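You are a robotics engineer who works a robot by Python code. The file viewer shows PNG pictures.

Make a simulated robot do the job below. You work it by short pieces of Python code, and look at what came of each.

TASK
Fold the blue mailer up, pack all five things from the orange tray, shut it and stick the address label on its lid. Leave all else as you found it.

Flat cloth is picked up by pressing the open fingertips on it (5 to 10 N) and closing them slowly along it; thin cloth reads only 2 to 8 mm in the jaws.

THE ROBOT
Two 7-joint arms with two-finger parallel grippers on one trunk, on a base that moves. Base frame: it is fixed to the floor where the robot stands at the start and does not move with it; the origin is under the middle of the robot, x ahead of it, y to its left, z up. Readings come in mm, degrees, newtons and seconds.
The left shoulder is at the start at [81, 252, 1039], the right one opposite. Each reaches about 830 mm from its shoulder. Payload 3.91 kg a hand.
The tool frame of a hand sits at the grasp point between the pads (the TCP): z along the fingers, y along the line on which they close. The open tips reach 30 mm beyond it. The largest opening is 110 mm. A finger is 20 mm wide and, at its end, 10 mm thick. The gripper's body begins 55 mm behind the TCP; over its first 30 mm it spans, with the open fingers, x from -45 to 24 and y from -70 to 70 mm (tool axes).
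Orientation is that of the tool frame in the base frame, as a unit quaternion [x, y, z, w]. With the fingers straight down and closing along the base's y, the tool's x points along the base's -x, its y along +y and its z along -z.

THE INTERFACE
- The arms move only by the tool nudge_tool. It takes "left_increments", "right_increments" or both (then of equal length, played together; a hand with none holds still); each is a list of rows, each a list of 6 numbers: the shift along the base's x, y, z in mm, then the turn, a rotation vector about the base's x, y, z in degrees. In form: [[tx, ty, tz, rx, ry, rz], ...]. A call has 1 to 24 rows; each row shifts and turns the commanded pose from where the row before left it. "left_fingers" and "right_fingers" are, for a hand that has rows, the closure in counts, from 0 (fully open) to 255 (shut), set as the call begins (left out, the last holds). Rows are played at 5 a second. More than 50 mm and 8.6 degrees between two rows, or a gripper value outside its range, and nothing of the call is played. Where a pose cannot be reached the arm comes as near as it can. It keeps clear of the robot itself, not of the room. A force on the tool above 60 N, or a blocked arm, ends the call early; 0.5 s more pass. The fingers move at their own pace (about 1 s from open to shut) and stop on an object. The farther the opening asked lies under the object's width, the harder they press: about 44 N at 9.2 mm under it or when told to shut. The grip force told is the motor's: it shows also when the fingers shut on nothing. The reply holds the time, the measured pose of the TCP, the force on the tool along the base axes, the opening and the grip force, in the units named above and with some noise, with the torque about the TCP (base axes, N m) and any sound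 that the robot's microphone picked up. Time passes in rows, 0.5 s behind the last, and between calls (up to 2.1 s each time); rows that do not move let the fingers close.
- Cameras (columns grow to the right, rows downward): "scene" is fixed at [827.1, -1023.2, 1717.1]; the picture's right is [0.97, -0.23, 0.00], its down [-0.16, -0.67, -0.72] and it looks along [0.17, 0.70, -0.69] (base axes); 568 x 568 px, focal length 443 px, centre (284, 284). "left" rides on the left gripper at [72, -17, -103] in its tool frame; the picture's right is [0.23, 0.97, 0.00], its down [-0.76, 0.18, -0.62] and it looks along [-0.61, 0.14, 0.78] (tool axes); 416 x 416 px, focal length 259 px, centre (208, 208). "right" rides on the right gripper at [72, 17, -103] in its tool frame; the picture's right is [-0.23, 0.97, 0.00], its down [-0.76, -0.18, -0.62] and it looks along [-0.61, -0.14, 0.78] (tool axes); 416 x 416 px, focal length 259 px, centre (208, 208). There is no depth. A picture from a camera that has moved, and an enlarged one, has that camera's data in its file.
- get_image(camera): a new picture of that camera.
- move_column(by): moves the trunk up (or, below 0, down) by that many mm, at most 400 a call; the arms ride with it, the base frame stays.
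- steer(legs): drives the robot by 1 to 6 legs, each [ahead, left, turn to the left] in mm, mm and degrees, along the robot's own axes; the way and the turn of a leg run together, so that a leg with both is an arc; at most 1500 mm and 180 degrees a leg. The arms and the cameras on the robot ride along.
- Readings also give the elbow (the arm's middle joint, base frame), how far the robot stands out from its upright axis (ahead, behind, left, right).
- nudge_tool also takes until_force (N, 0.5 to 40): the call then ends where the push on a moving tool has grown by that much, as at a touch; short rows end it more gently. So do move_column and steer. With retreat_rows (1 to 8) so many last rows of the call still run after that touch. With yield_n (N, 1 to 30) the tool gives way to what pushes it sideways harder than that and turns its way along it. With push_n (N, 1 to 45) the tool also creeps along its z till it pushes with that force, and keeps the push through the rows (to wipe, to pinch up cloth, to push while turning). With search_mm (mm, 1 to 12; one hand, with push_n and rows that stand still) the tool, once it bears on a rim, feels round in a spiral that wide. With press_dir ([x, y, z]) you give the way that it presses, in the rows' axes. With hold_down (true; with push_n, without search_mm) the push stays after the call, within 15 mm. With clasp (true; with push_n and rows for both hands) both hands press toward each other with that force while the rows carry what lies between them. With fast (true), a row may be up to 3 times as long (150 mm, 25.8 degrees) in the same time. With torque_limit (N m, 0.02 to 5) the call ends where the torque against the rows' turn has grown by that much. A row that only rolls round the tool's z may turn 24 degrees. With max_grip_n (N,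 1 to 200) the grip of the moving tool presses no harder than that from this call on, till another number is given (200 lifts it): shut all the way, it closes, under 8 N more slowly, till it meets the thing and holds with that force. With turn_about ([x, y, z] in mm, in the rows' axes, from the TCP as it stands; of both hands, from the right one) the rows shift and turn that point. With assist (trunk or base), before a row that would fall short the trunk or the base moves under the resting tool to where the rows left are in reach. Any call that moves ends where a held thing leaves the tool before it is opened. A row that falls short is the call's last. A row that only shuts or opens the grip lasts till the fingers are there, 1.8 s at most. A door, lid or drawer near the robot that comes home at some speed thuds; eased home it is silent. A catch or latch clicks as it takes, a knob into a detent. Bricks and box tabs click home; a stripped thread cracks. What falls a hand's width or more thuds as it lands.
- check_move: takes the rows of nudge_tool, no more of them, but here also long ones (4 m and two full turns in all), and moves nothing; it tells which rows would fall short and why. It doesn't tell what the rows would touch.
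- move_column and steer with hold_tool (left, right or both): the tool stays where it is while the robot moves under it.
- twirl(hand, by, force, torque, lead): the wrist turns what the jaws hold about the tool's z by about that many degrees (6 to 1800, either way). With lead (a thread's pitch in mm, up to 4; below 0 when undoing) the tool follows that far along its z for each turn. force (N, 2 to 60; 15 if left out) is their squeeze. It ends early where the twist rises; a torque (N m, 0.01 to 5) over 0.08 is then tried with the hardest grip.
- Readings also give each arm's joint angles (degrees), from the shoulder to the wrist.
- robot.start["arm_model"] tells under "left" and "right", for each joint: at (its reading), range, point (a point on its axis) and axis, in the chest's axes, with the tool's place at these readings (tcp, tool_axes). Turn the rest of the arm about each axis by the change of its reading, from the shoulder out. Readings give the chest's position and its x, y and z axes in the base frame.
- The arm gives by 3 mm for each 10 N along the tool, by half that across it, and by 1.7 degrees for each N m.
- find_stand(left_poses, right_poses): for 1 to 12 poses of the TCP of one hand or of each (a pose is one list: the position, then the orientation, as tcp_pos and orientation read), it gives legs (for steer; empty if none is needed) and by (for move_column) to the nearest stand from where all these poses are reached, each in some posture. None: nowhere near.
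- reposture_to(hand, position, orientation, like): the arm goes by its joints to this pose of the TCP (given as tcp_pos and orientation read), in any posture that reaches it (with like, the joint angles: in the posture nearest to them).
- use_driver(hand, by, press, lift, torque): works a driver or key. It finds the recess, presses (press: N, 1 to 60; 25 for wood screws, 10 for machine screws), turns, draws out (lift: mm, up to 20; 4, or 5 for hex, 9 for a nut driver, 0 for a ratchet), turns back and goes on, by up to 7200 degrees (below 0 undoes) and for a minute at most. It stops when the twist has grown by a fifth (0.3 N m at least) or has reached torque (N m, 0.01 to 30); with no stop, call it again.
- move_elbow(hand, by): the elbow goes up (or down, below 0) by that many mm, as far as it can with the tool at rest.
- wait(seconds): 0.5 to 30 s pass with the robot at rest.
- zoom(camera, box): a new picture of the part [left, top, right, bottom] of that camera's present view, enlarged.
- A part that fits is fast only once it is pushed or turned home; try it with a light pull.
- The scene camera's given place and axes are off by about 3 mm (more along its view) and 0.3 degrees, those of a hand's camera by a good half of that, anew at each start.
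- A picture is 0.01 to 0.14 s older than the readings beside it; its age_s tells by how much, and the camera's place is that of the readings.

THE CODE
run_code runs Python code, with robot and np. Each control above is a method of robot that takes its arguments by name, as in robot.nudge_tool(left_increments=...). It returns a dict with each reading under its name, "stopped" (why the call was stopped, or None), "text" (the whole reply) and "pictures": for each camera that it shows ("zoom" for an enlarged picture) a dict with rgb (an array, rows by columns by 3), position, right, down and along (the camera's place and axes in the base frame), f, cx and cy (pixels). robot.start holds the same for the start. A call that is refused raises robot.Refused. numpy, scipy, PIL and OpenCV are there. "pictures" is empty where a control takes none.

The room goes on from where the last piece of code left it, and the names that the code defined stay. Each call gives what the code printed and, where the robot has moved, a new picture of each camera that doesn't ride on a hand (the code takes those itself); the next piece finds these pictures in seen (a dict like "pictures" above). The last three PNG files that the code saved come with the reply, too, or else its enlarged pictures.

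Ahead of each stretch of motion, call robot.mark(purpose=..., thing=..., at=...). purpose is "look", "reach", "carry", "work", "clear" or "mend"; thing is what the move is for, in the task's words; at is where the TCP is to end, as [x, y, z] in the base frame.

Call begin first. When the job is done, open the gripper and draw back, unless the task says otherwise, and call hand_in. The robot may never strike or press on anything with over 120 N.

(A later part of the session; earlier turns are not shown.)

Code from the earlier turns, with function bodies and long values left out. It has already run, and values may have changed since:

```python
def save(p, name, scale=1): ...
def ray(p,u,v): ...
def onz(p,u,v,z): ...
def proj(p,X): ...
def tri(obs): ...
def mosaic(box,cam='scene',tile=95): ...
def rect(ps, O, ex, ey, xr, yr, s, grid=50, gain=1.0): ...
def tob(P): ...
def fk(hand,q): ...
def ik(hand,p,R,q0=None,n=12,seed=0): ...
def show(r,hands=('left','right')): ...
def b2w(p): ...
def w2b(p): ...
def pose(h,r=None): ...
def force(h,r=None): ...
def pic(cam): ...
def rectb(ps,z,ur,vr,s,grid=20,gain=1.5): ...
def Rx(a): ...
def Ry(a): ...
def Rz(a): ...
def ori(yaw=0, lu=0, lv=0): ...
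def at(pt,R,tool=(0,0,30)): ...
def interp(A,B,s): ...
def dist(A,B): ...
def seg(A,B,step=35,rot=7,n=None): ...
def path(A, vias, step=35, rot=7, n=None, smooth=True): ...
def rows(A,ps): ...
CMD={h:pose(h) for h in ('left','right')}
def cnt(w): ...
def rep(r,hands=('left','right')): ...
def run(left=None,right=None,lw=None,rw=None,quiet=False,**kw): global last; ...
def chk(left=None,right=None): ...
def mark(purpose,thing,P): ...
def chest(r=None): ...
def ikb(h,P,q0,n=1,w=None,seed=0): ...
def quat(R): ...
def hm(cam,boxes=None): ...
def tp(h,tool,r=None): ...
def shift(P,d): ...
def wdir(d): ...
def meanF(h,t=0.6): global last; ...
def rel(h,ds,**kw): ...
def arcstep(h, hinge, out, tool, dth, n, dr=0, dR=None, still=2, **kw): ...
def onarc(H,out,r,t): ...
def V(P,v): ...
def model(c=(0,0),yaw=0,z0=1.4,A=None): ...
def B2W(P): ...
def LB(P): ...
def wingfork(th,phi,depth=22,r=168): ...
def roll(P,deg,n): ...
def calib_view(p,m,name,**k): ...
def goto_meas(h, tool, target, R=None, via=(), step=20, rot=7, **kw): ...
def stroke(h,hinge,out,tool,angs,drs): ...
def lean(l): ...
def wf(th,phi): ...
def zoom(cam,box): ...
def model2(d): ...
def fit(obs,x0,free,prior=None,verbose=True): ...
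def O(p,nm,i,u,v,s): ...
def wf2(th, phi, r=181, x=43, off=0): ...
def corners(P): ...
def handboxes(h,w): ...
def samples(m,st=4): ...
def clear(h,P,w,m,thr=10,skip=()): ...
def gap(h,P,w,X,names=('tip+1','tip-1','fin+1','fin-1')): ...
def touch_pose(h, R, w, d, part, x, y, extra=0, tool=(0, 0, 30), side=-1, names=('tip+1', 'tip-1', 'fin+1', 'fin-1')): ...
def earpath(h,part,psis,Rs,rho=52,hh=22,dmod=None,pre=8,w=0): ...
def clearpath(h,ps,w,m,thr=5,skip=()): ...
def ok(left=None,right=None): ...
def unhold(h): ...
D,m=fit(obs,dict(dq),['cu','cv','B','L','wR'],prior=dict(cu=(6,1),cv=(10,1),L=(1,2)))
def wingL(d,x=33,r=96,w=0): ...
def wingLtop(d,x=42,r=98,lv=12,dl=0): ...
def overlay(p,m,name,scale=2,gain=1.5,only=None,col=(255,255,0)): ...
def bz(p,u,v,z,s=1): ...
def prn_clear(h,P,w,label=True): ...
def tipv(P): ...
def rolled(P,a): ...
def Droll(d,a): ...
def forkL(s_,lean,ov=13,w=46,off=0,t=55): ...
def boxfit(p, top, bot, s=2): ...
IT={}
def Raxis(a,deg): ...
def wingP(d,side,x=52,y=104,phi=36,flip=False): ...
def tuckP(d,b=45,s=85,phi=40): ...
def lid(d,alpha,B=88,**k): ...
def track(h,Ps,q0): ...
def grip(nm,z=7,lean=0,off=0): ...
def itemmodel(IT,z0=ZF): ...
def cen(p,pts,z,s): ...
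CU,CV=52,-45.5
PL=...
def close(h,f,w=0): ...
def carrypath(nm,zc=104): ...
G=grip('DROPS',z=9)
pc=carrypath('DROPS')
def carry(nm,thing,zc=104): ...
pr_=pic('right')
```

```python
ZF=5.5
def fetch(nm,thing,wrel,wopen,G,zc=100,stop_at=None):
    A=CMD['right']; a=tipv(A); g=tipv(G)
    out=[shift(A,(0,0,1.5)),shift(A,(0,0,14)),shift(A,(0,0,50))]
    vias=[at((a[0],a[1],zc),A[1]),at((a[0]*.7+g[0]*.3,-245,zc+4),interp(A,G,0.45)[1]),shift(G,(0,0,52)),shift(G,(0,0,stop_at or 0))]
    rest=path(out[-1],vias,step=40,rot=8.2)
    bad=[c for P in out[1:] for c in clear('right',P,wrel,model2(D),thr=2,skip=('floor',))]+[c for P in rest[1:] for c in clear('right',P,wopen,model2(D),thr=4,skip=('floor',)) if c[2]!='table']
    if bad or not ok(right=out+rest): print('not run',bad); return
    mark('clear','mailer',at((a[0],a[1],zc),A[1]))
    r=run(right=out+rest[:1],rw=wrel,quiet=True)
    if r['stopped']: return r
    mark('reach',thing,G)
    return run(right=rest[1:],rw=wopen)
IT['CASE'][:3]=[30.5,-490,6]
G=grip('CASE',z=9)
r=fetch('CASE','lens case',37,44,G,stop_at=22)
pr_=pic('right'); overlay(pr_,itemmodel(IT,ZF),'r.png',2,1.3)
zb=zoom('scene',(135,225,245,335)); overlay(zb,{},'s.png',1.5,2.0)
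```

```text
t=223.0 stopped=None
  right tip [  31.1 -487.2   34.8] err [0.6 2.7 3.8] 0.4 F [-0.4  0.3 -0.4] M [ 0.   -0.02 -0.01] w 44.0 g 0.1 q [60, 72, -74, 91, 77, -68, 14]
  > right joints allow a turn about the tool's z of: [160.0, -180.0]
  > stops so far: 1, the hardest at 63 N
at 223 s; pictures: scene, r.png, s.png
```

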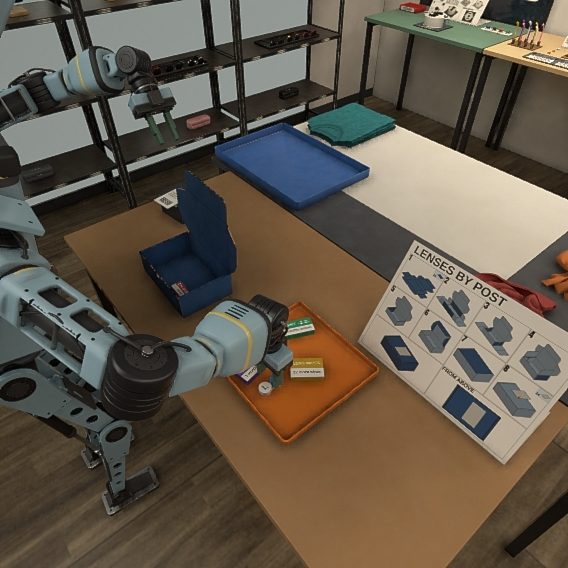

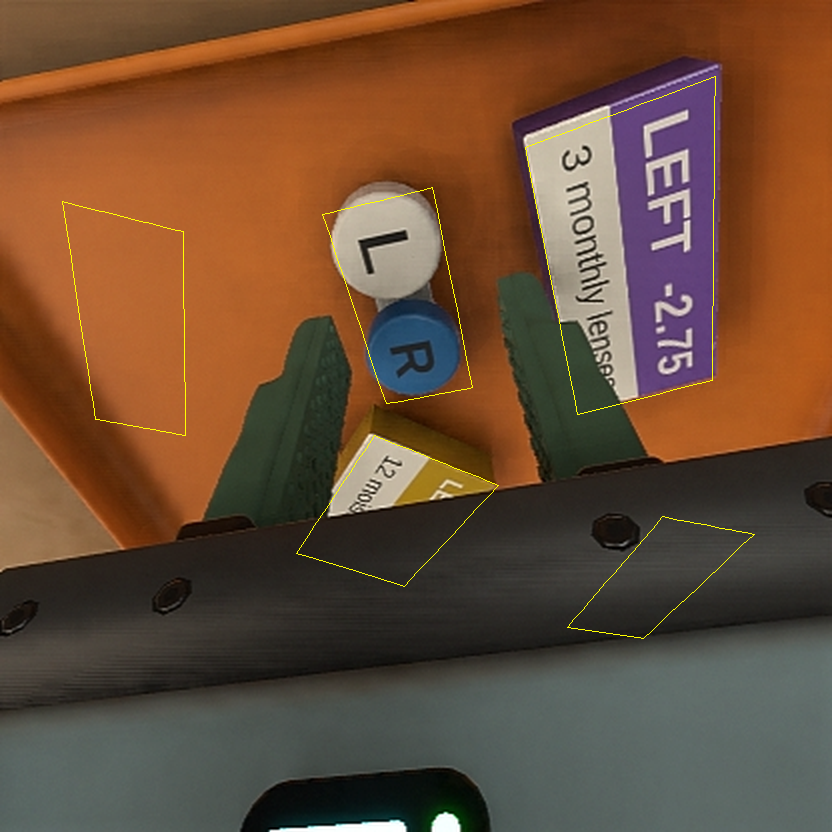

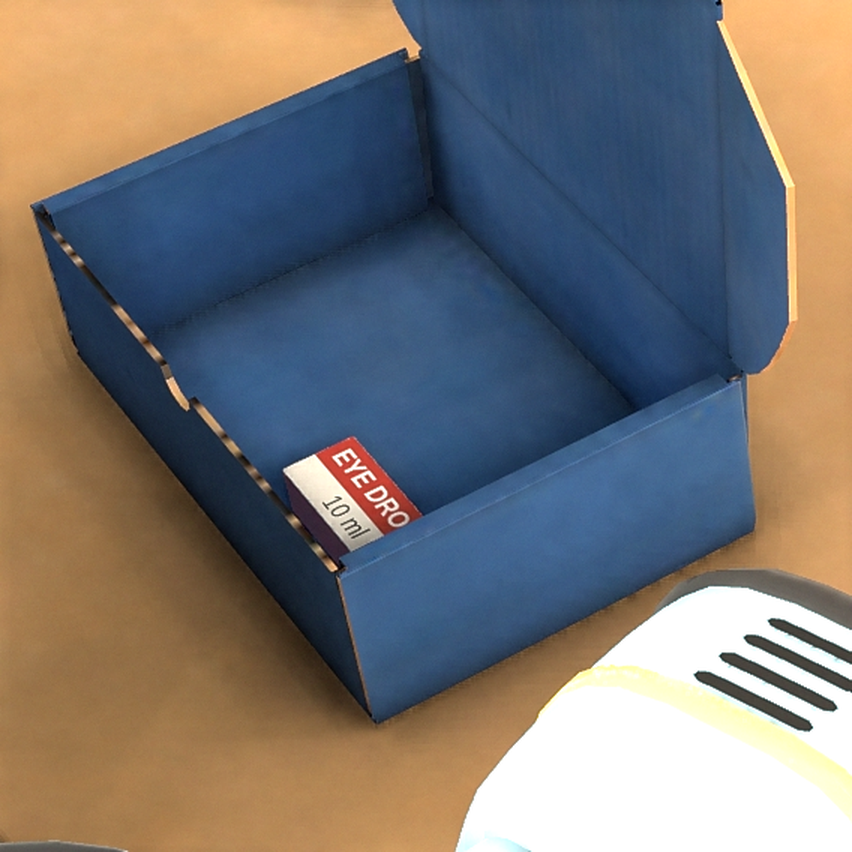

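```python
CMD['right']=shift(CMD['right'],(0.5,2.5,2.8))
X,c=cen(pr_,[(385,246),(414,353)],21.5,2); print(X,c)
e=X[1]-X[0]; IT['CASE'][:3]=[c[0],c[1],np.degrees(np.arctan2(e[1],e[0]))]; print(IT['CASE'])
print('LEFT',cen(pr_,[(524,139),(721,68),(717,378)],24.5,2)[0], itemmodel(IT,ZF)['LEFT'][0].round(1))
G=grip('CASE',z=9.5)
r=run(right=[shift(G,(0,0,11)),G],quiet=True)
r=close('right',12)
pr_=pic('right'); overlay(pr_,{},'r.png',2,1.3)
```

```text
[[   9.7 -493.3   21.5]
 [  45.7 -489.5   21.5]] [  27.7 -491.4   21.5]
[  27.7        -491.4           6.02557501   66.5          30.6
   16.        ]
LEFT [[ -13.4 -455.    24.5]
 [ -22.6 -410.5   24.5]
 [  66.1 -390.9   24.5]] [[ -20.9 -411.3   24.3]
 [  66.9 -392.1   24.3]
 [  76.3 -435.5   24.3]
 [ -11.5 -454.7   24.3]]
t=225.1 stopped=None
  right tip [  27.4 -491.5    7.8] err [-0.4 -0.2 -1.7] 0.2 F [-0.3 -0.3 -0.2] M [ 0.01 -0.02  0.02] w 28.8 g 9.7 q [57, 70, -74, 89, 76, -65, 13]
  > left_mean force: [0.03, 0.15, -0.13]
  > right_mean force: [0.25, -0.02, -0.1]
  > right joints allow a turn about the tool's z of: [160.0, -180.0]
  > stops so far: 1, the hardest at 63 N
at 225 s; pictures: scene, r.png
```

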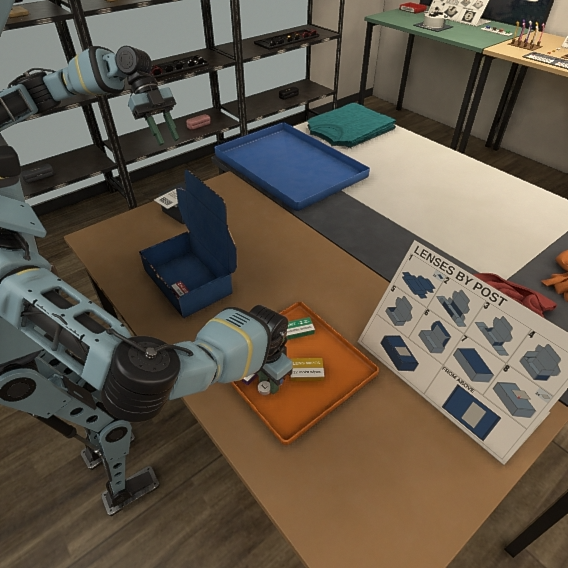

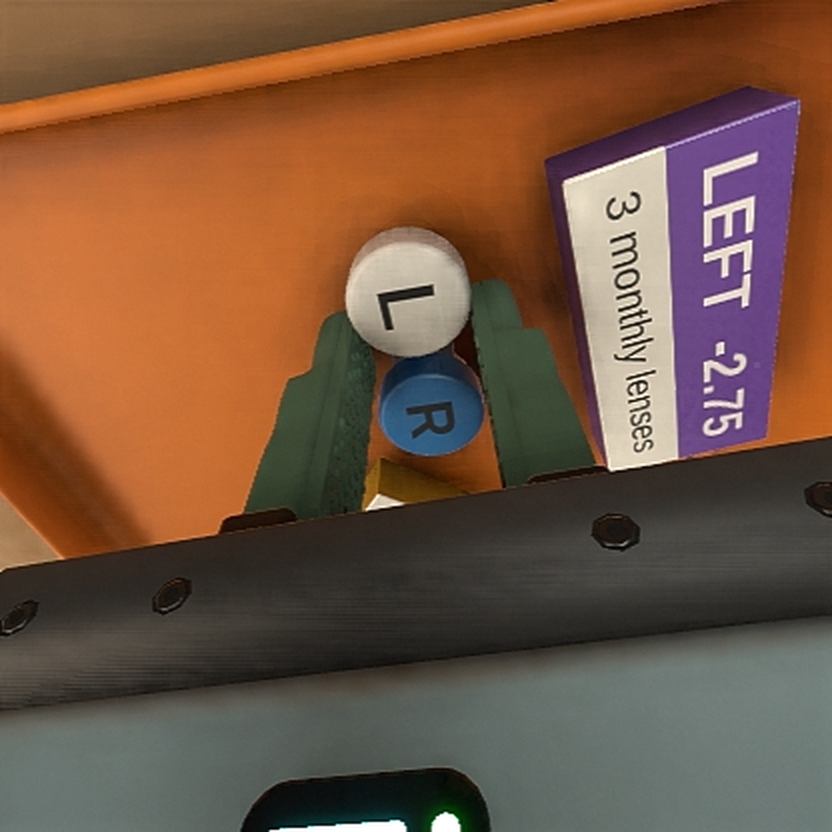

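```python
X,c=cen(pr_,[(408,298),(432,408)],21.5,2); P=pose('right'); print(((X-P[0])@P[1]).round(1))
z2=zoom('right',(150,100,270,240)); overlay(z2,{},'r.png',2,1.3)
```

```text
[[ 16.3   2.5  16.3]
 [-19.3   1.1  16.3]]
at 225 s; pictures: r.png
```

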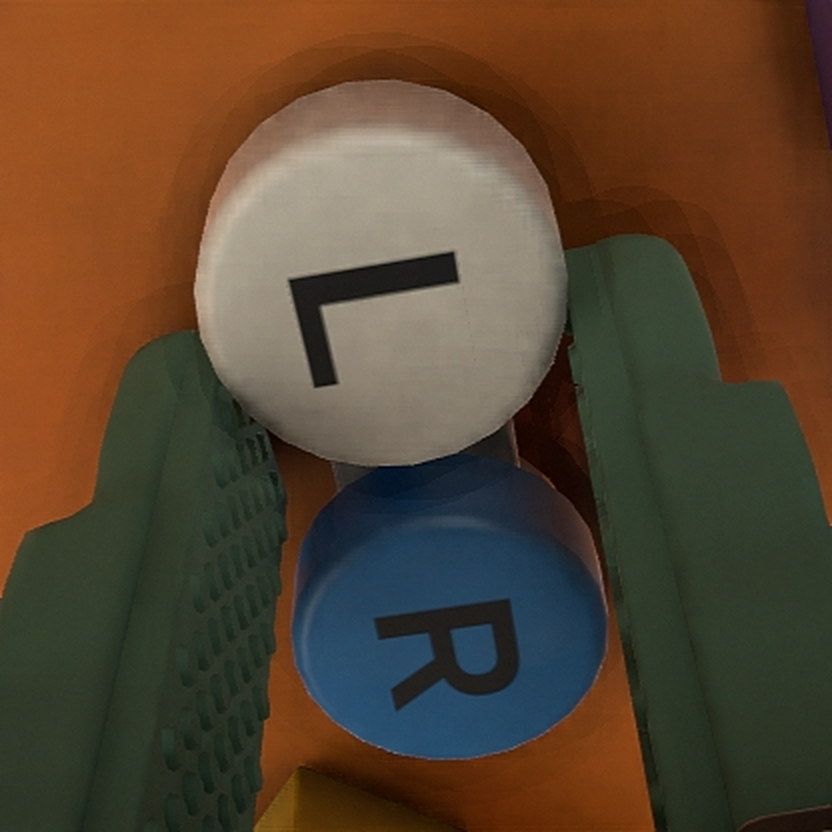

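```python
PL['CASE']=at((CU-41,CV+46,6.5),ori(90))
r=carry('CASE','lens case')
pr_=pic('right'); overlay(pr_,model2(D),'r.png',2,2.0,only=('floor','F','tR','tL'))
```

```text
at [11.9 -1.4 15.7] [ 0.3  0.2 -0.7] 28.8
t=230.1 stopped=stopped in row 4 (right hand): the force on the tool changed by as much as was asked; the commanded pose now lies on the row's line, as far along as the tool got
  right tip [11.7 -0.3  5.9] err [ 0.8 -0.8  1.9] 0.3 F [0.4 0.1 0.1] M [-0.01 -0.02 -0.02] w 28.8 g 9.4 q [67, 12, -90, 89, 59, -83, -11]
  > right joints allow a turn about the tool's z of: [220.0, -170.0]
  > stops so far: 1, the hardest at 63 N
  > stopped in row 4 (right hand): the force on the tool changed by as much as was asked; the commanded pose now lies on the row's line, as far along as the tool got
at 230 s; pictures: scene, r.png
```

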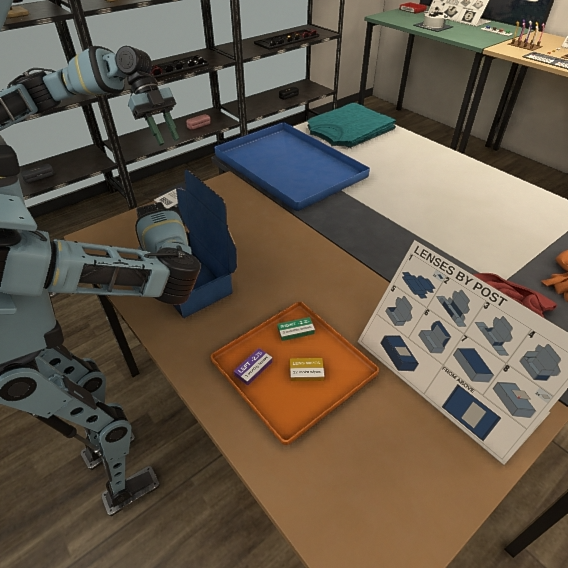

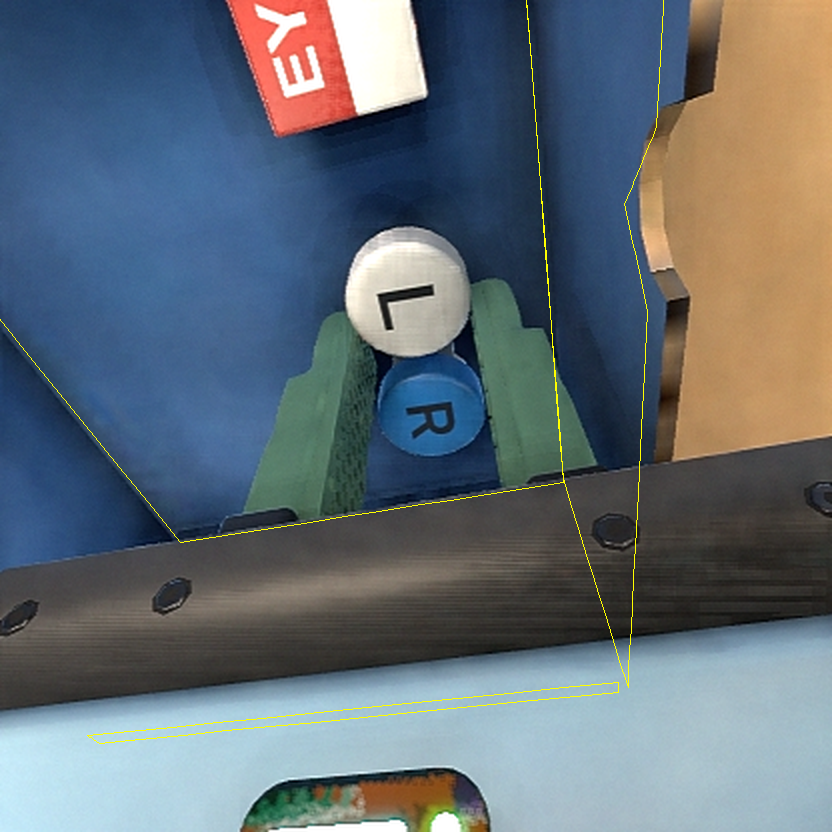

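```python
def sync(B): CMD['right']=(np.array([B[0][0],B[0][1],pose('right')[0][2]]),B[1])
sync(PL['CASE'])
IT['WIPES'][:2]=[126.5,-509.5]; IT['LEFT'][:2]=[26.3,-423]
G=grip('WIPES',z=10.5,lean=-8,off=-6)
r=fetch('WIPES','lens wipes',36,72,G,stop_at=20)
pr_=pic('right'); overlay(pr_,itemmodel(IT,ZF),'r.png',2,1.3)
zb=zoom('scene',(135,225,245,335)); overlay(zb,{},'s.png',1.5,2.0)
```

```text
t=235.2 stopped=None
  right tip [ 122.7 -507.    32.1] err [ 1.1 -0.9  1.6] 0.3 F [-0.3  0.3 -0.1] M [-0.02 -0.    0.  ] w 72.2 g 0.0 q [59, 59, -65, 74, 67, -70, 51]
  > right joints allow a turn about the tool's z of: [120.0, -220.0]
  > stops so far: 1, the hardest at 63 N
at 235 s; pictures: scene, r.png, s.png
```

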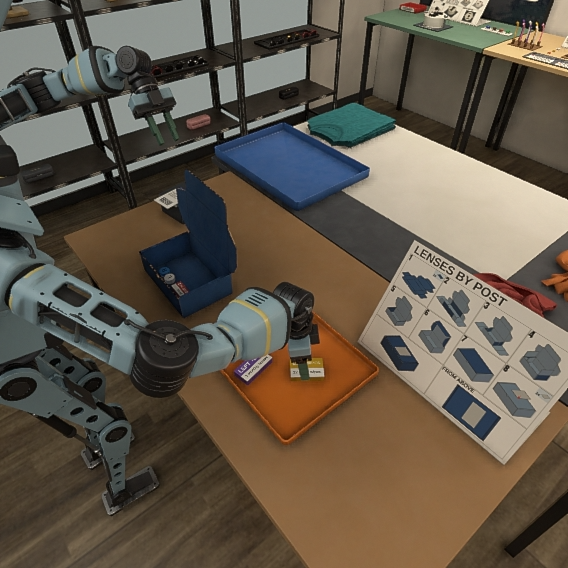

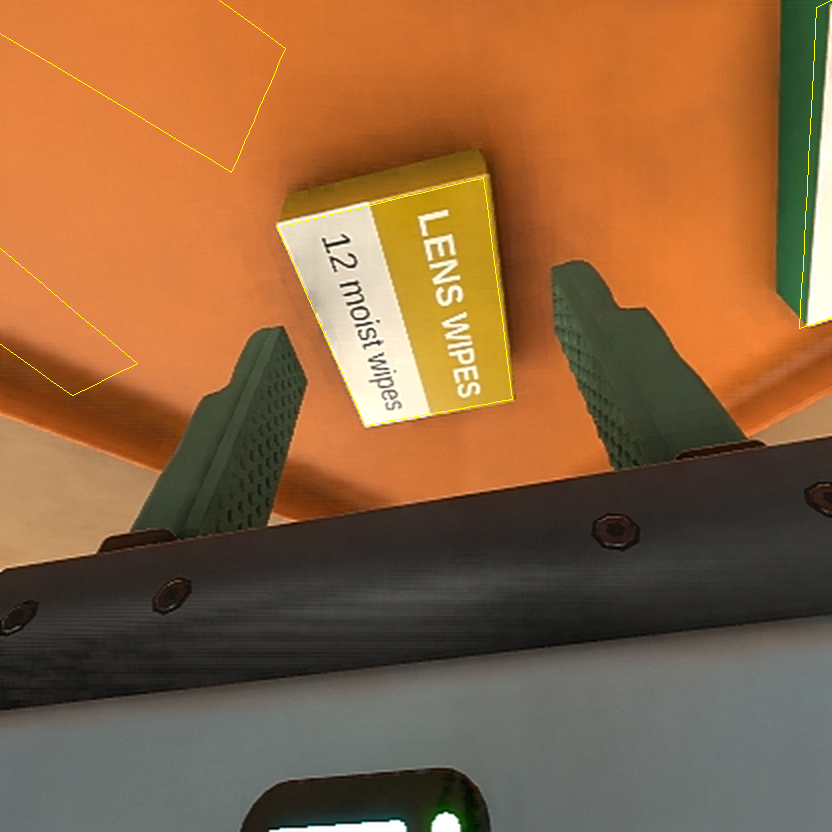

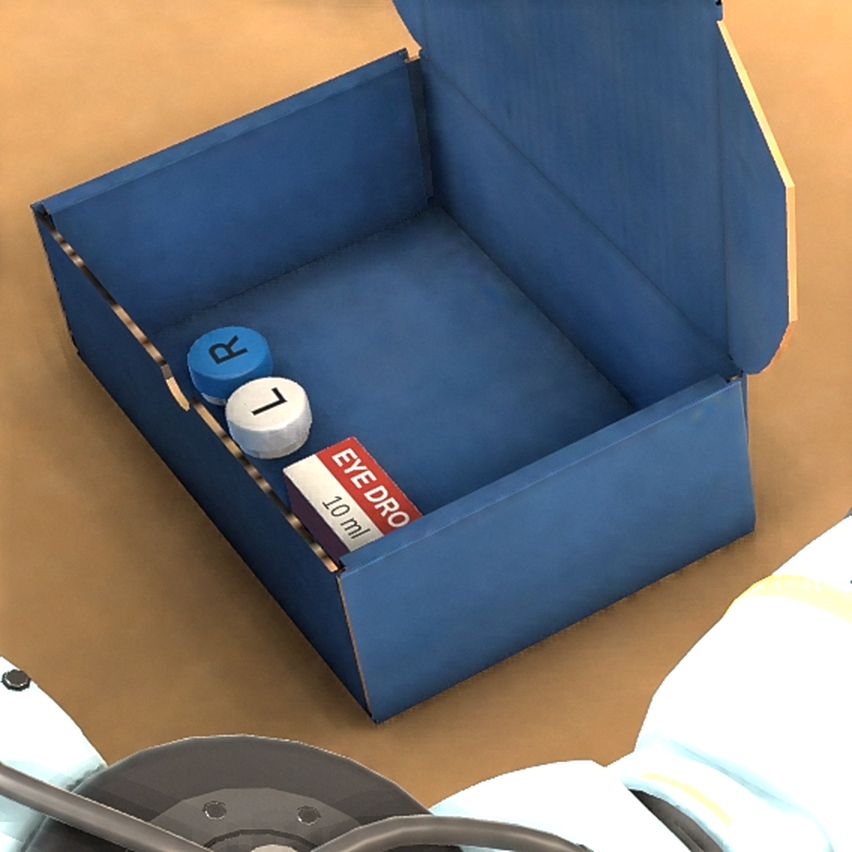

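```python
def carrypath(nm,zc=104):
    A=CMD['right']; B=PL[nm]; a=tipv(A); b=tipv(B)
    vias=[shift(A,(0,0,32)),at((min(64,a[0]*.3+b[0]*.7),-290,zc),interp(A,B,0.8)[1]),at((63,min(-180,b[1]-40),zc+3),B[1]),at((b[0]-2,b[1],zc),B[1]),shift(B,(0,0,14))]
    return path(A,vias,step=42,rot=8.2)
def itemclear(nm,G,P,m):
    x=IT[nm]; top=itemmodel({nm:x},ZF)[nm][0]; c=top.mean(0)-[0,0,x[5]/2]; fr=itemmodel({nm:x},ZF)[nm][1]; Ri=np.c_[fr[1],fr[2],fr[3]]
    Rr=P[1]@G[1].T; c2=P[0]+Rr@(c-G[0]); R2=Rr@Ri; hw=np.array([x[3],x[4],x[5]])/2; out=[]
    for k,X in samples(m).items():
        if k=='floor': continue
        q=np.abs((X-c2)@R2)-hw; out.append((round(float((np.linalg.norm(np.maximum(q,0),axis=1)+np.minimum(q.max(1),0)).min()-1.4),1),k))
    return min(out)
def checkcarry(nm,G,w):
    m=model2(dict(D,L=4)); good=True
    for P in carrypath(nm):
        c=clear('right',P,w,m,thr=8,skip=('floor',)); ic=itemclear(nm,G,P,m)
        if c or ic[0]<10: print(tipv(P).round(),c,ic)
        if (c and c[0][0]<3) or ic[0]<4: good=False
    return good
r=run(right=[shift(G,(0,0,9)),shift(G,(0,0,-0.5))],quiet=True)
r=close('right',15)
PL['WIPES']=at((CU+18,CV,8),ori(0,-8,0))
if r['right_width']>50 and checkcarry('WIPES',G,55):
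    r=carry('WIPES','lens wipes')
pr_=pic('right'); overlay(pr_,model2(D),'r.png',2,2.0,only=('floor','F','tR','tL'))
```

```text
t=237.8 stopped=None
  right tip [ 122.1 -505.8   10.2] err [0.4 0.4 0.2] 0.4 F [-0.5 -0.6 -0.1] M [-0.   -0.01 -0.02] w 53.8 g 12.2 q [57, 57, -65, 72, 66, -68, 50]
  > left_mean force: [0.08, -0.12, 0.07]
  > right_mean force: [0.23, -0.03, -0.23]
  > right joints allow a turn about the tool's z of: [130.0, -220.0]
  > stops so far: 1, the hardest at 63 N
at [ 69.9 -46.8  21.2] [-0.6 -0.3  0.6] 53.8
t=242.8 stopped=stopped in row 4 (right hand): the force on the tool changed by as much as was asked; the commanded pose now lies on the row's line, as far along as the tool got
  right tip [ 71.3 -46.1   8.7] err [ 1.1 -0.6  3.2] 0.4 F [-0.  -0.8 -0.4] M [ 0.04 -0.04  0.01] w 53.8 g 12.9 q [62, 17, -80, 90, 46, -85, 70]
  > right joints allow a turn about the tool's z of: [140.0, -260.0]
  > stops so far: 1, the hardest at 63 N
  > stopped in row 4 (right hand): the force on the tool changed by as much as was asked; the commanded pose now lies on the row's line, as far along as the tool got
at 243 s; pictures: scene, r.png
```

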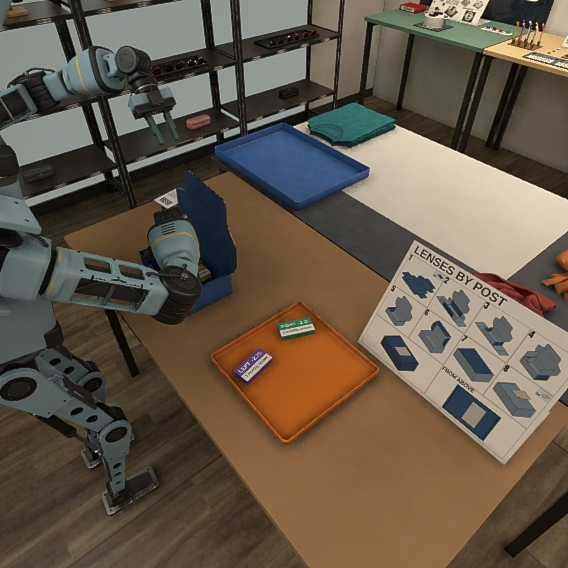

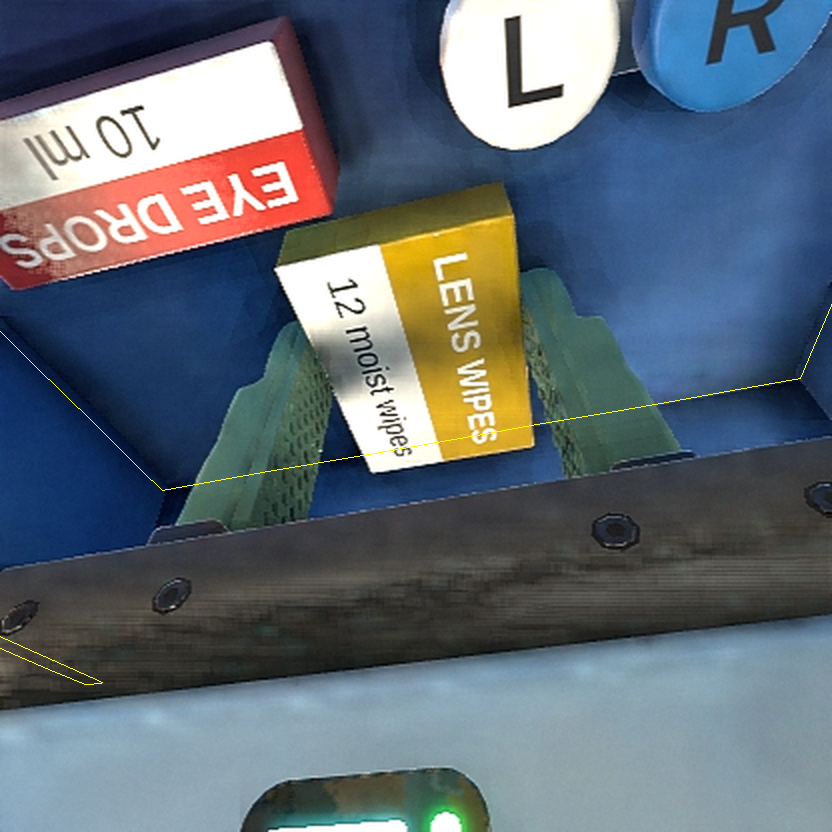

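```python
def fetch(nm,thing,wrel,wopen,G,zc=100,stop_at=None):
    A=CMD['right']; a=tipv(A); g=tipv(G)
    out=[shift(A,(0,0,1.5)),shift(A,(0,0,14)),shift(A,(-1,0,50))]
    vias=[at((a[0]-4,a[1],zc),A[1]),at((min(64,g[0]*.4+38),-270,zc+2),interp(A,G,0.3)[1]),shift(G,(0,0,50)),shift(G,(0,0,stop_at or 0))]
    rest=path(out[-1],vias,step=40,rot=8.2); m=model2(dict(D,L=4))
    bad=[c for P in out[1:] for c in clear('right',P,wrel,m,thr=1,skip=('floor',))]+[c for P in rest[1:] for c in clear('right',P,wopen,m,thr=4,skip=('floor',)) if c[2]!='table']
    if bad or not ok(right=out+rest): print('not run',bad); return
    mark('clear','mailer',at((a[0],a[1],zc),A[1]))
    r=run(right=out+rest[:1],rw=wrel,quiet=True)
    if r['stopped']: return r
    mark('reach',thing,G)
    return run(right=rest[1:],rw=wopen)
sync(PL['WIPES'])
IT['RIGHT'][:2]=[185.5,-392.5]
G=grip('RIGHT',z=10.5,lean=-8,off=-7)
r=fetch('RIGHT','RIGHT lens box',62,62,G,stop_at=22)
pr_=pic('right'); overlay(pr_,itemmodel(IT,ZF),'r.png',2,1.3)
zb=zoom('scene',(135,225,245,335)); overlay(zb,{},'s.png',1.5,2.0)
```

```text
t=246.6 stopped=None
  right tip [ 177.9 -391.9   33.3] err [-1.1 -2.   0.8] 0.2 F [ 0.2  0.  -0.4] M [ 0.02  0.01 -0.03] w 61.9 g 0.2 q [63, 45, -64, 71, 61, -75, 46]
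  > right joints allow a turn about the tool's z of: [130.0, -220.0]
  > stops so far: 1, the hardest at 63 N
at 247 s; pictures: scene, r.png, s.png
```

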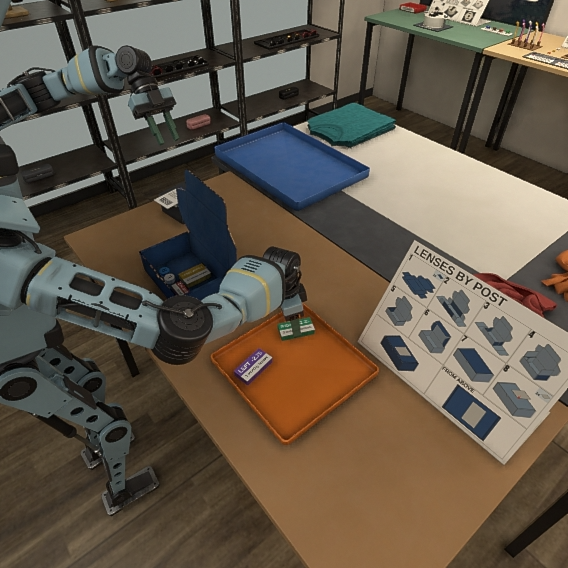

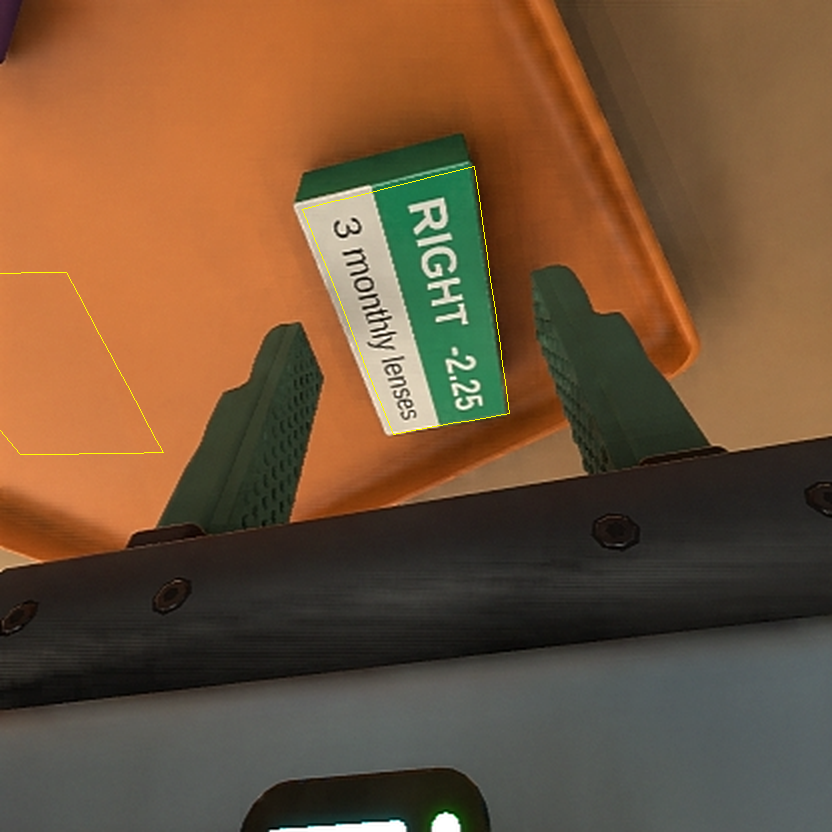

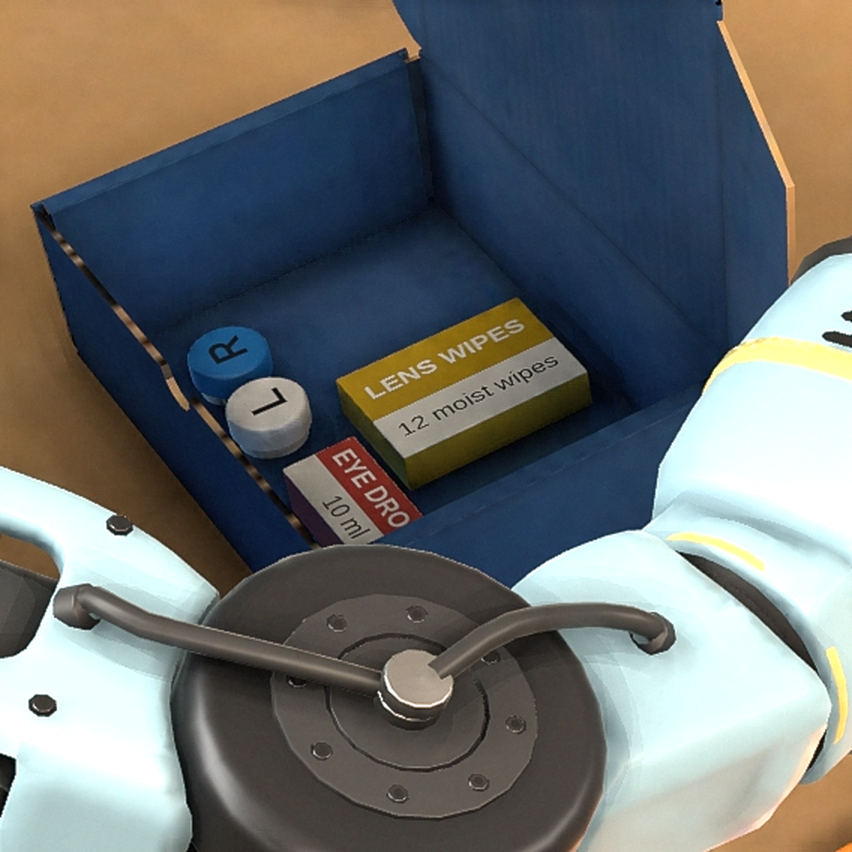

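```python
r=run(right=[shift(G,(0,0,10)),shift(G,(0,0,0))],quiet=True)
r=close('right',15)
G=pose('right')
PL['RIGHT']=at((70,CV-67.5,8),ori(0,-8,0))
if r['right_width']>40 and checkcarry('RIGHT',G,45):
    r=carry('RIGHT','RIGHT lens box')
pr_=pic('right'); overlay(pr_,model2(D),'r.png',2,2.0,only=('floor','F','tR','tL'))
```

```text
t=249.1 stopped=None
  right tip [ 178.1 -390.5   10.7] err [-1.1 -0.5  0.2] 0.4 F [-0.1 -0.3 -0.3] M [ 0.03 -0.01 -0.01] w 44.2 g 11.5 q [62, 44, -67, 68, 61, -72, 46]
  > left_mean force: [-0.16, 0.0, -0.11]
  > right_mean force: [-0.22, -0.04, 0.28]
  > right joints allow a turn about the tool's z of: [190.0, -220.0]
  > stops so far: 1, the hardest at 63 N
[  70. -113.   22.] [] (8.8, 'B')
at [  68.7 -111.2   20. ] [ 0.3  0.4 -0.3] 43.5
t=253.4 stopped=stopped in row 4 (right hand): the force on the tool changed by as much as was asked; the commanded pose now lies on the row's line, as far along as the tool got
  right tip [  69.9 -112.6    9.7] err [-0.1  0.4  4.2] 0.3 F [-0.5  1.   0.3] M [ 0.    0.   -0.02] w 43.5 g 12.9 q [59, 28, -77, 96, 47, -84, 66]
  > right joints allow a turn about the tool's z of: [150.0, -260.0]
  > stops so far: 1, the hardest at 63 N
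  > stopped in row 4 (right hand): the force on the tool changed by as much as was asked; the commanded pose now lies on the row's line, as far along as the tool got
at 253 s; pictures: scene, r.png
```

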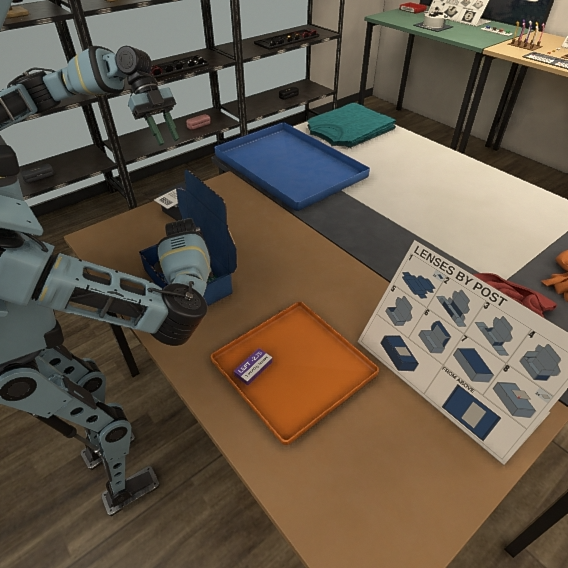

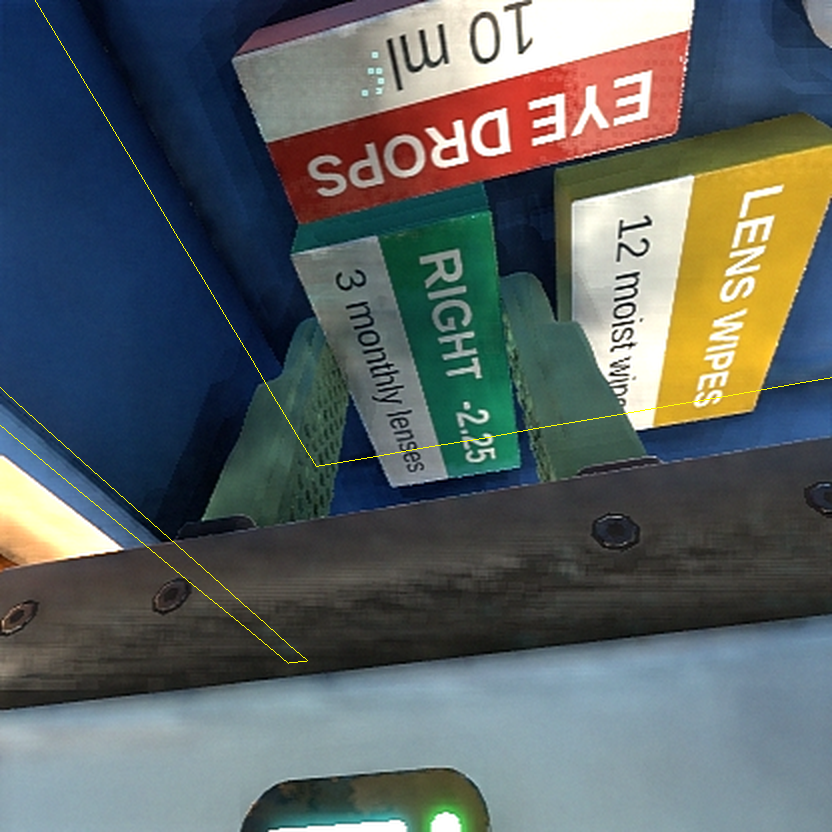

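```python
sync(PL['RIGHT']); CMD['right']=shift(CMD['right'],(0,0,-0.7))
G=grip('LEFT',z=10.5,lean=-8,off=-7)
r=fetch('LEFT','LEFT lens box',50.5,62,G,stop_at=22)
pr_=pic('right'); overlay(pr_,itemmodel(IT,ZF),'r.png',2,1.3)
zb=zoom('scene',(135,225,245,335)); overlay(zb,{},'s.png',1.5,2.0)
```

```text
t=256.8 stopped=None
  right tip [  19.5 -424.1   32.8] err [-0.1  0.3  0.3] 0.4 F [ 0.2  0.7 -0.2] M [-0.01  0.04  0.02] w 61.7 g 0.1 q [51, 73, -69, 106, 67, -62, 22]
  > right joints allow a turn about the tool's z of: [150.0, -190.0]
  > stops so far: 1, the hardest at 63 N
at 257 s; pictures: scene, r.png, s.png
```

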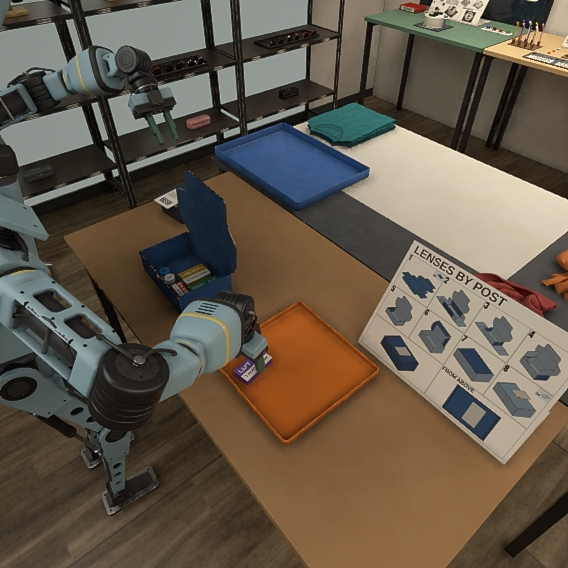

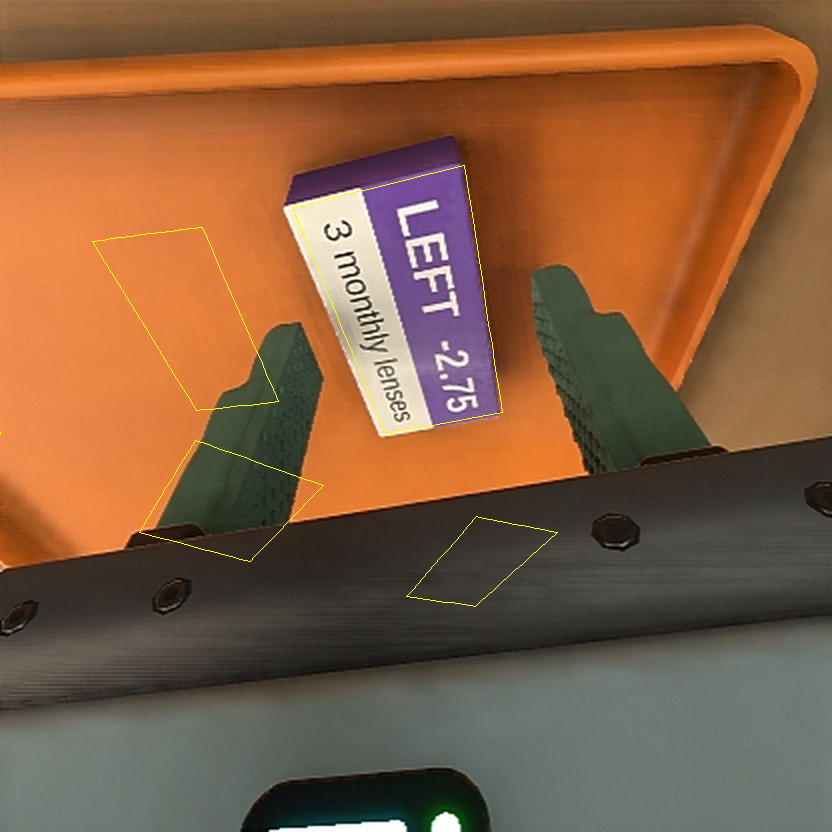

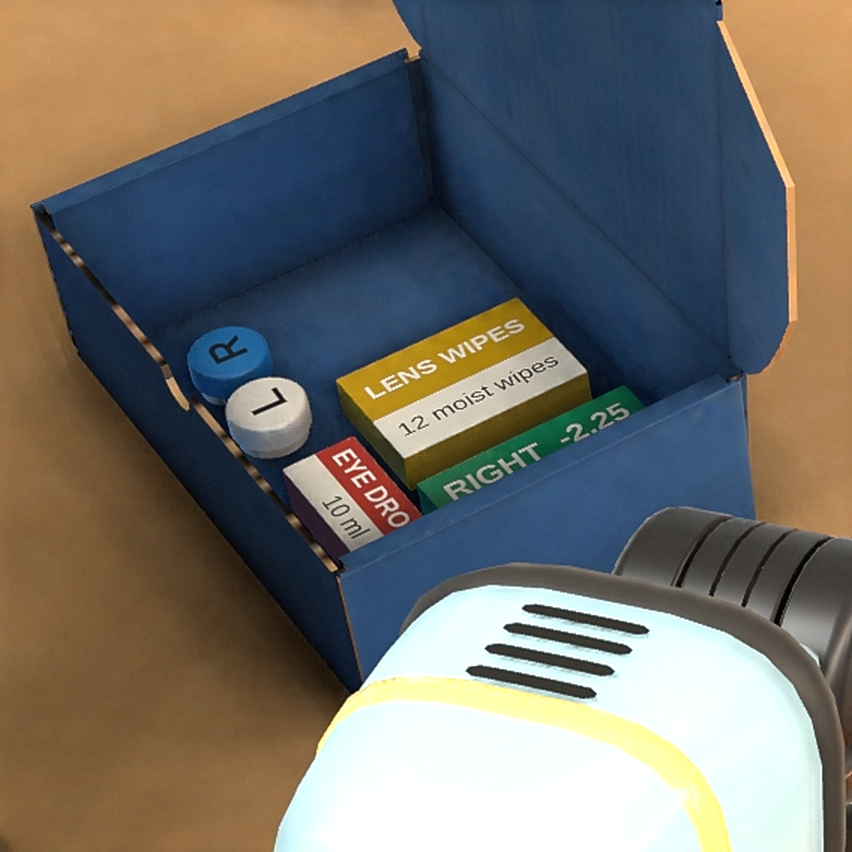

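```python
r=run(right=[shift(G,(0,-0.5,10)),shift(G,(0,-1,0))],quiet=True)
r=close('right',15)
G=pose('right')
PL['LEFT']=at((70,CV+67.5,8),ori(0,-8,0))
if r['right_width']>40 and checkcarry('LEFT',G,45):
    r=carry('LEFT','LEFT lens box')
pr_=pic('right'); overlay(pr_,model2(D),'r.png',2,2.0,only=('floor','F','tR','tL'))
pl_=pic('left'); overlay(pl_,model2(D),'l.png',2,1.6,only=('L','T','w'))
```

```text
t=259.5 stopped=None
  right tip [  19.7 -424.6    9.3] err [ 0.1  0.9 -1.2] 0.4 F [-0.3  0.3 -0.2] M [ 0.04  0.01 -0.02] w 43.6 g 12.1 q [49, 71, -70, 103, 65, -59, 22]
  > left_mean force: [-0.02, -0.08, 0.05]
  > right_mean force: [0.13, 0.08, -0.05]
  > right joints allow a turn about the tool's z of: [150.0, -190.0]
  > stops so far: 1, the hardest at 63 N
[70. 22. 22.] [] (9.8, 'B')
at [71.2 21.6 21. ] [ 0.7 -0.7  1. ] 43.6
t=264.4 stopped=stopped in row 4 (right hand): the force on the tool changed by as much as was asked; the commanded pose now lies on the row's line, as far along as the tool got
  right tip [72.3 19.8  8.9] err [ 2.3 -2.2  3.4] 0.3 F [-0.6  0.1 -0.5] M [ 0.   -0.02  0.  ] w 43.6 g 12.3 q [62, 6, -80, 80, 45, -85, 71]
  > right joints allow a turn about the tool's z of: [130.0, -260.0]
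  > stops so far: 1, the hardest at 63 N
  > stopped in row 4 (right hand): the force on the tool changed by as much as was asked; the commanded pose now lies on the row's line, as far along as the tool got
at 264 s; pictures: scene, r.png, l.png
```

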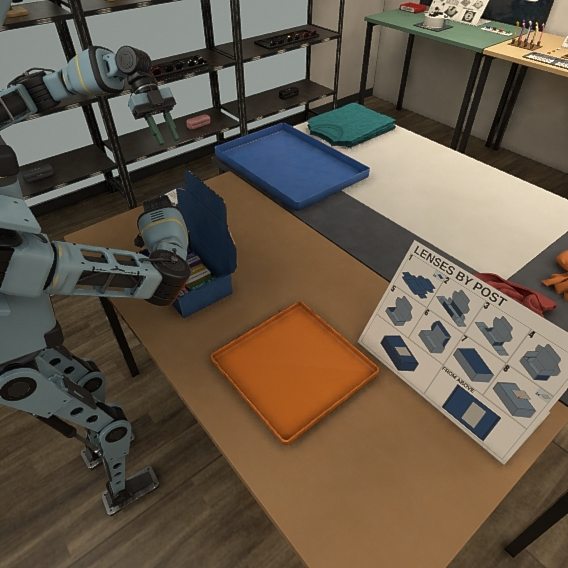

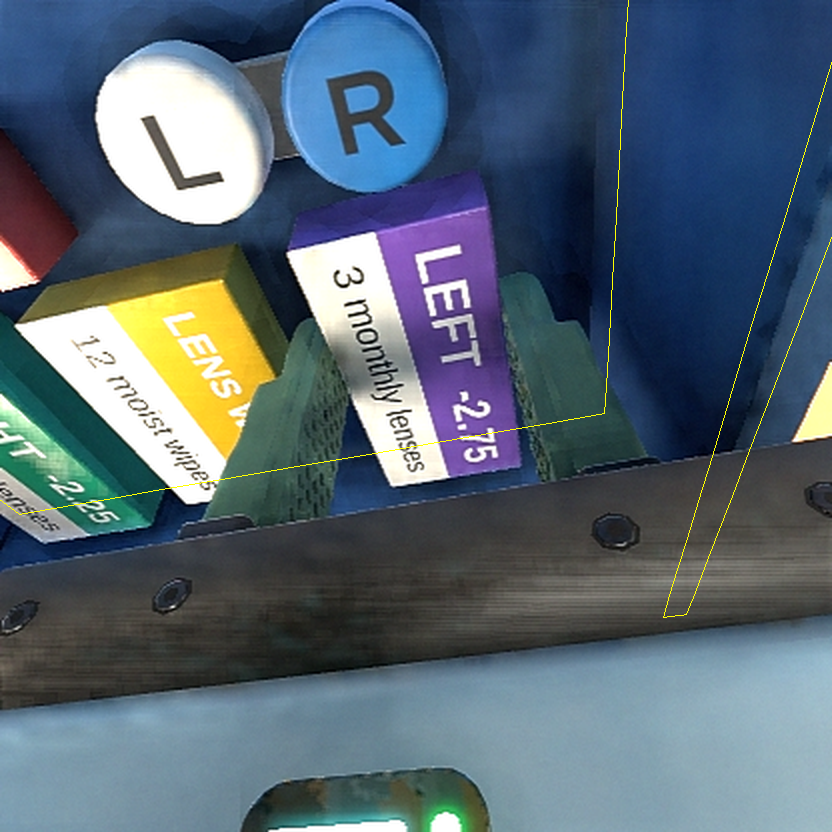

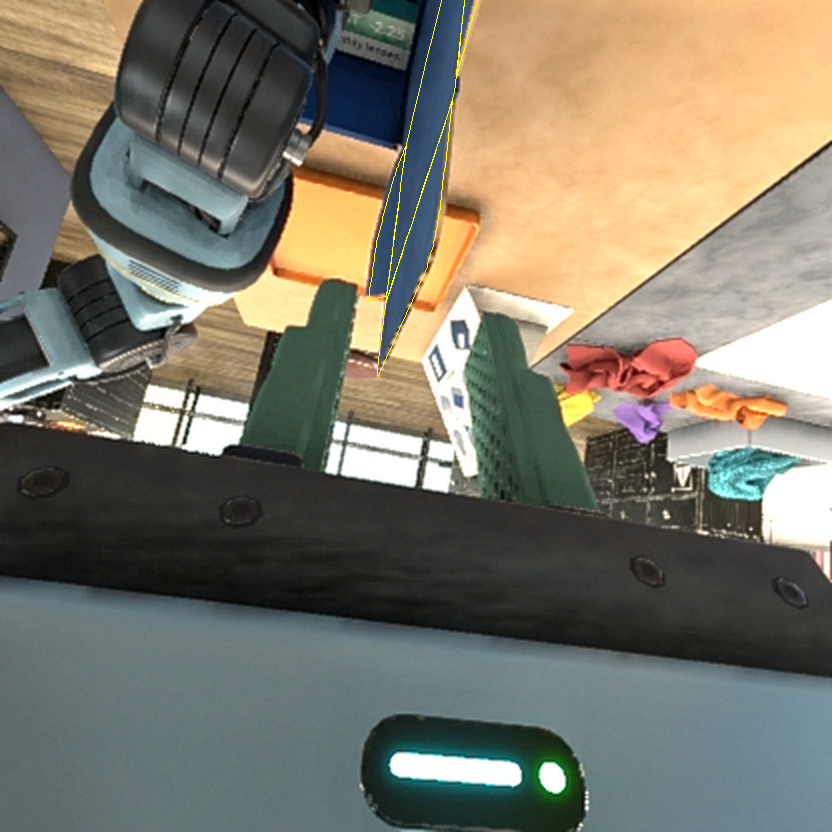

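```python
sync(PL['LEFT']); CMD['right']=shift(CMD['right'],(0,0,-0.7))
D.update(cu=51.5,F=88,B=85,L=1.5,wR=10,wL=0,T=0)
def back(P,d): return shift(P,-d*P[1][:,2])
A=CMD['right']; WR=wingP(D,'R'); TP=tuckP(D)
out=[shift(A,(0,0,1.5)),shift(A,(0,0,14)),shift(A,(-1,0,50))]
vias=[at((64,20,102),A[1]),at((40,-150,165),interp(A,WR,0.45)[1]),at((70,-245,225),interp(A,WR,0.85)[1]),back(WR,62),back(WR,45)]
pr=path(out[-1],vias,step=42,rot=8.2); m=model2(dict(D,L=3))
for P in pr: print(tipv(P).round(),clear('right',P,36,m,thr=16,skip=('floor',)))
print(tipv(WR).round(),clear('right',WR,30,m,thr=16), tipv(TP).round(),clear('left',TP,30,m,thr=16))
pl=path(CMD['left'],[back(TP,62),back(TP,45)],step=20)
print(len(pl),len(pr),ok(left=pl,right=out+pr))
for T_ in (0,25,50,78):
    d=dict(D,T=T_); P=tuckP(d); print(T_,tipv(P).round(),P[1][:,2].round(2),clear('left',P,3,model2(d),thr=25,skip=('T',)))
```

```text
[64. 16. 97.] []
[ 60. -14. 115.] []
[ 55. -50. 128.] []
[ 50. -86. 141.] []
[  44. -122.  154.] []
[  42. -154.  168.] []
[  49. -177.  182.] []
[  56. -200.  196.] []
[  63. -222.  211.] []
[  74. -241.  222.] []
[ 109. -240.  222.] []
[ 133. -227.  206.] [(15.4, 'tip+1', 'wR')]
[ 136. -201.  169.] [(12.0, 'fin+1', 'wR'), (12.2, 'tip+1', 'wR')] [149.  30. 266.] [(9.5, 'fin-1', 'T'), (9.6, 'tip-1', 'T')]
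4 12 True
0 [149.  30. 266.] [-0.05 -0.64 -0.76] []
25 [135.  30. 264.] [ 0.28 -0.64 -0.71] []
50 [123.  30. 256.] [ 0.56 -0.64 -0.53] []
78 [115.  30. 242.] [ 0.74 -0.64 -0.2 ] []
at 264 s; pictures: scene
```

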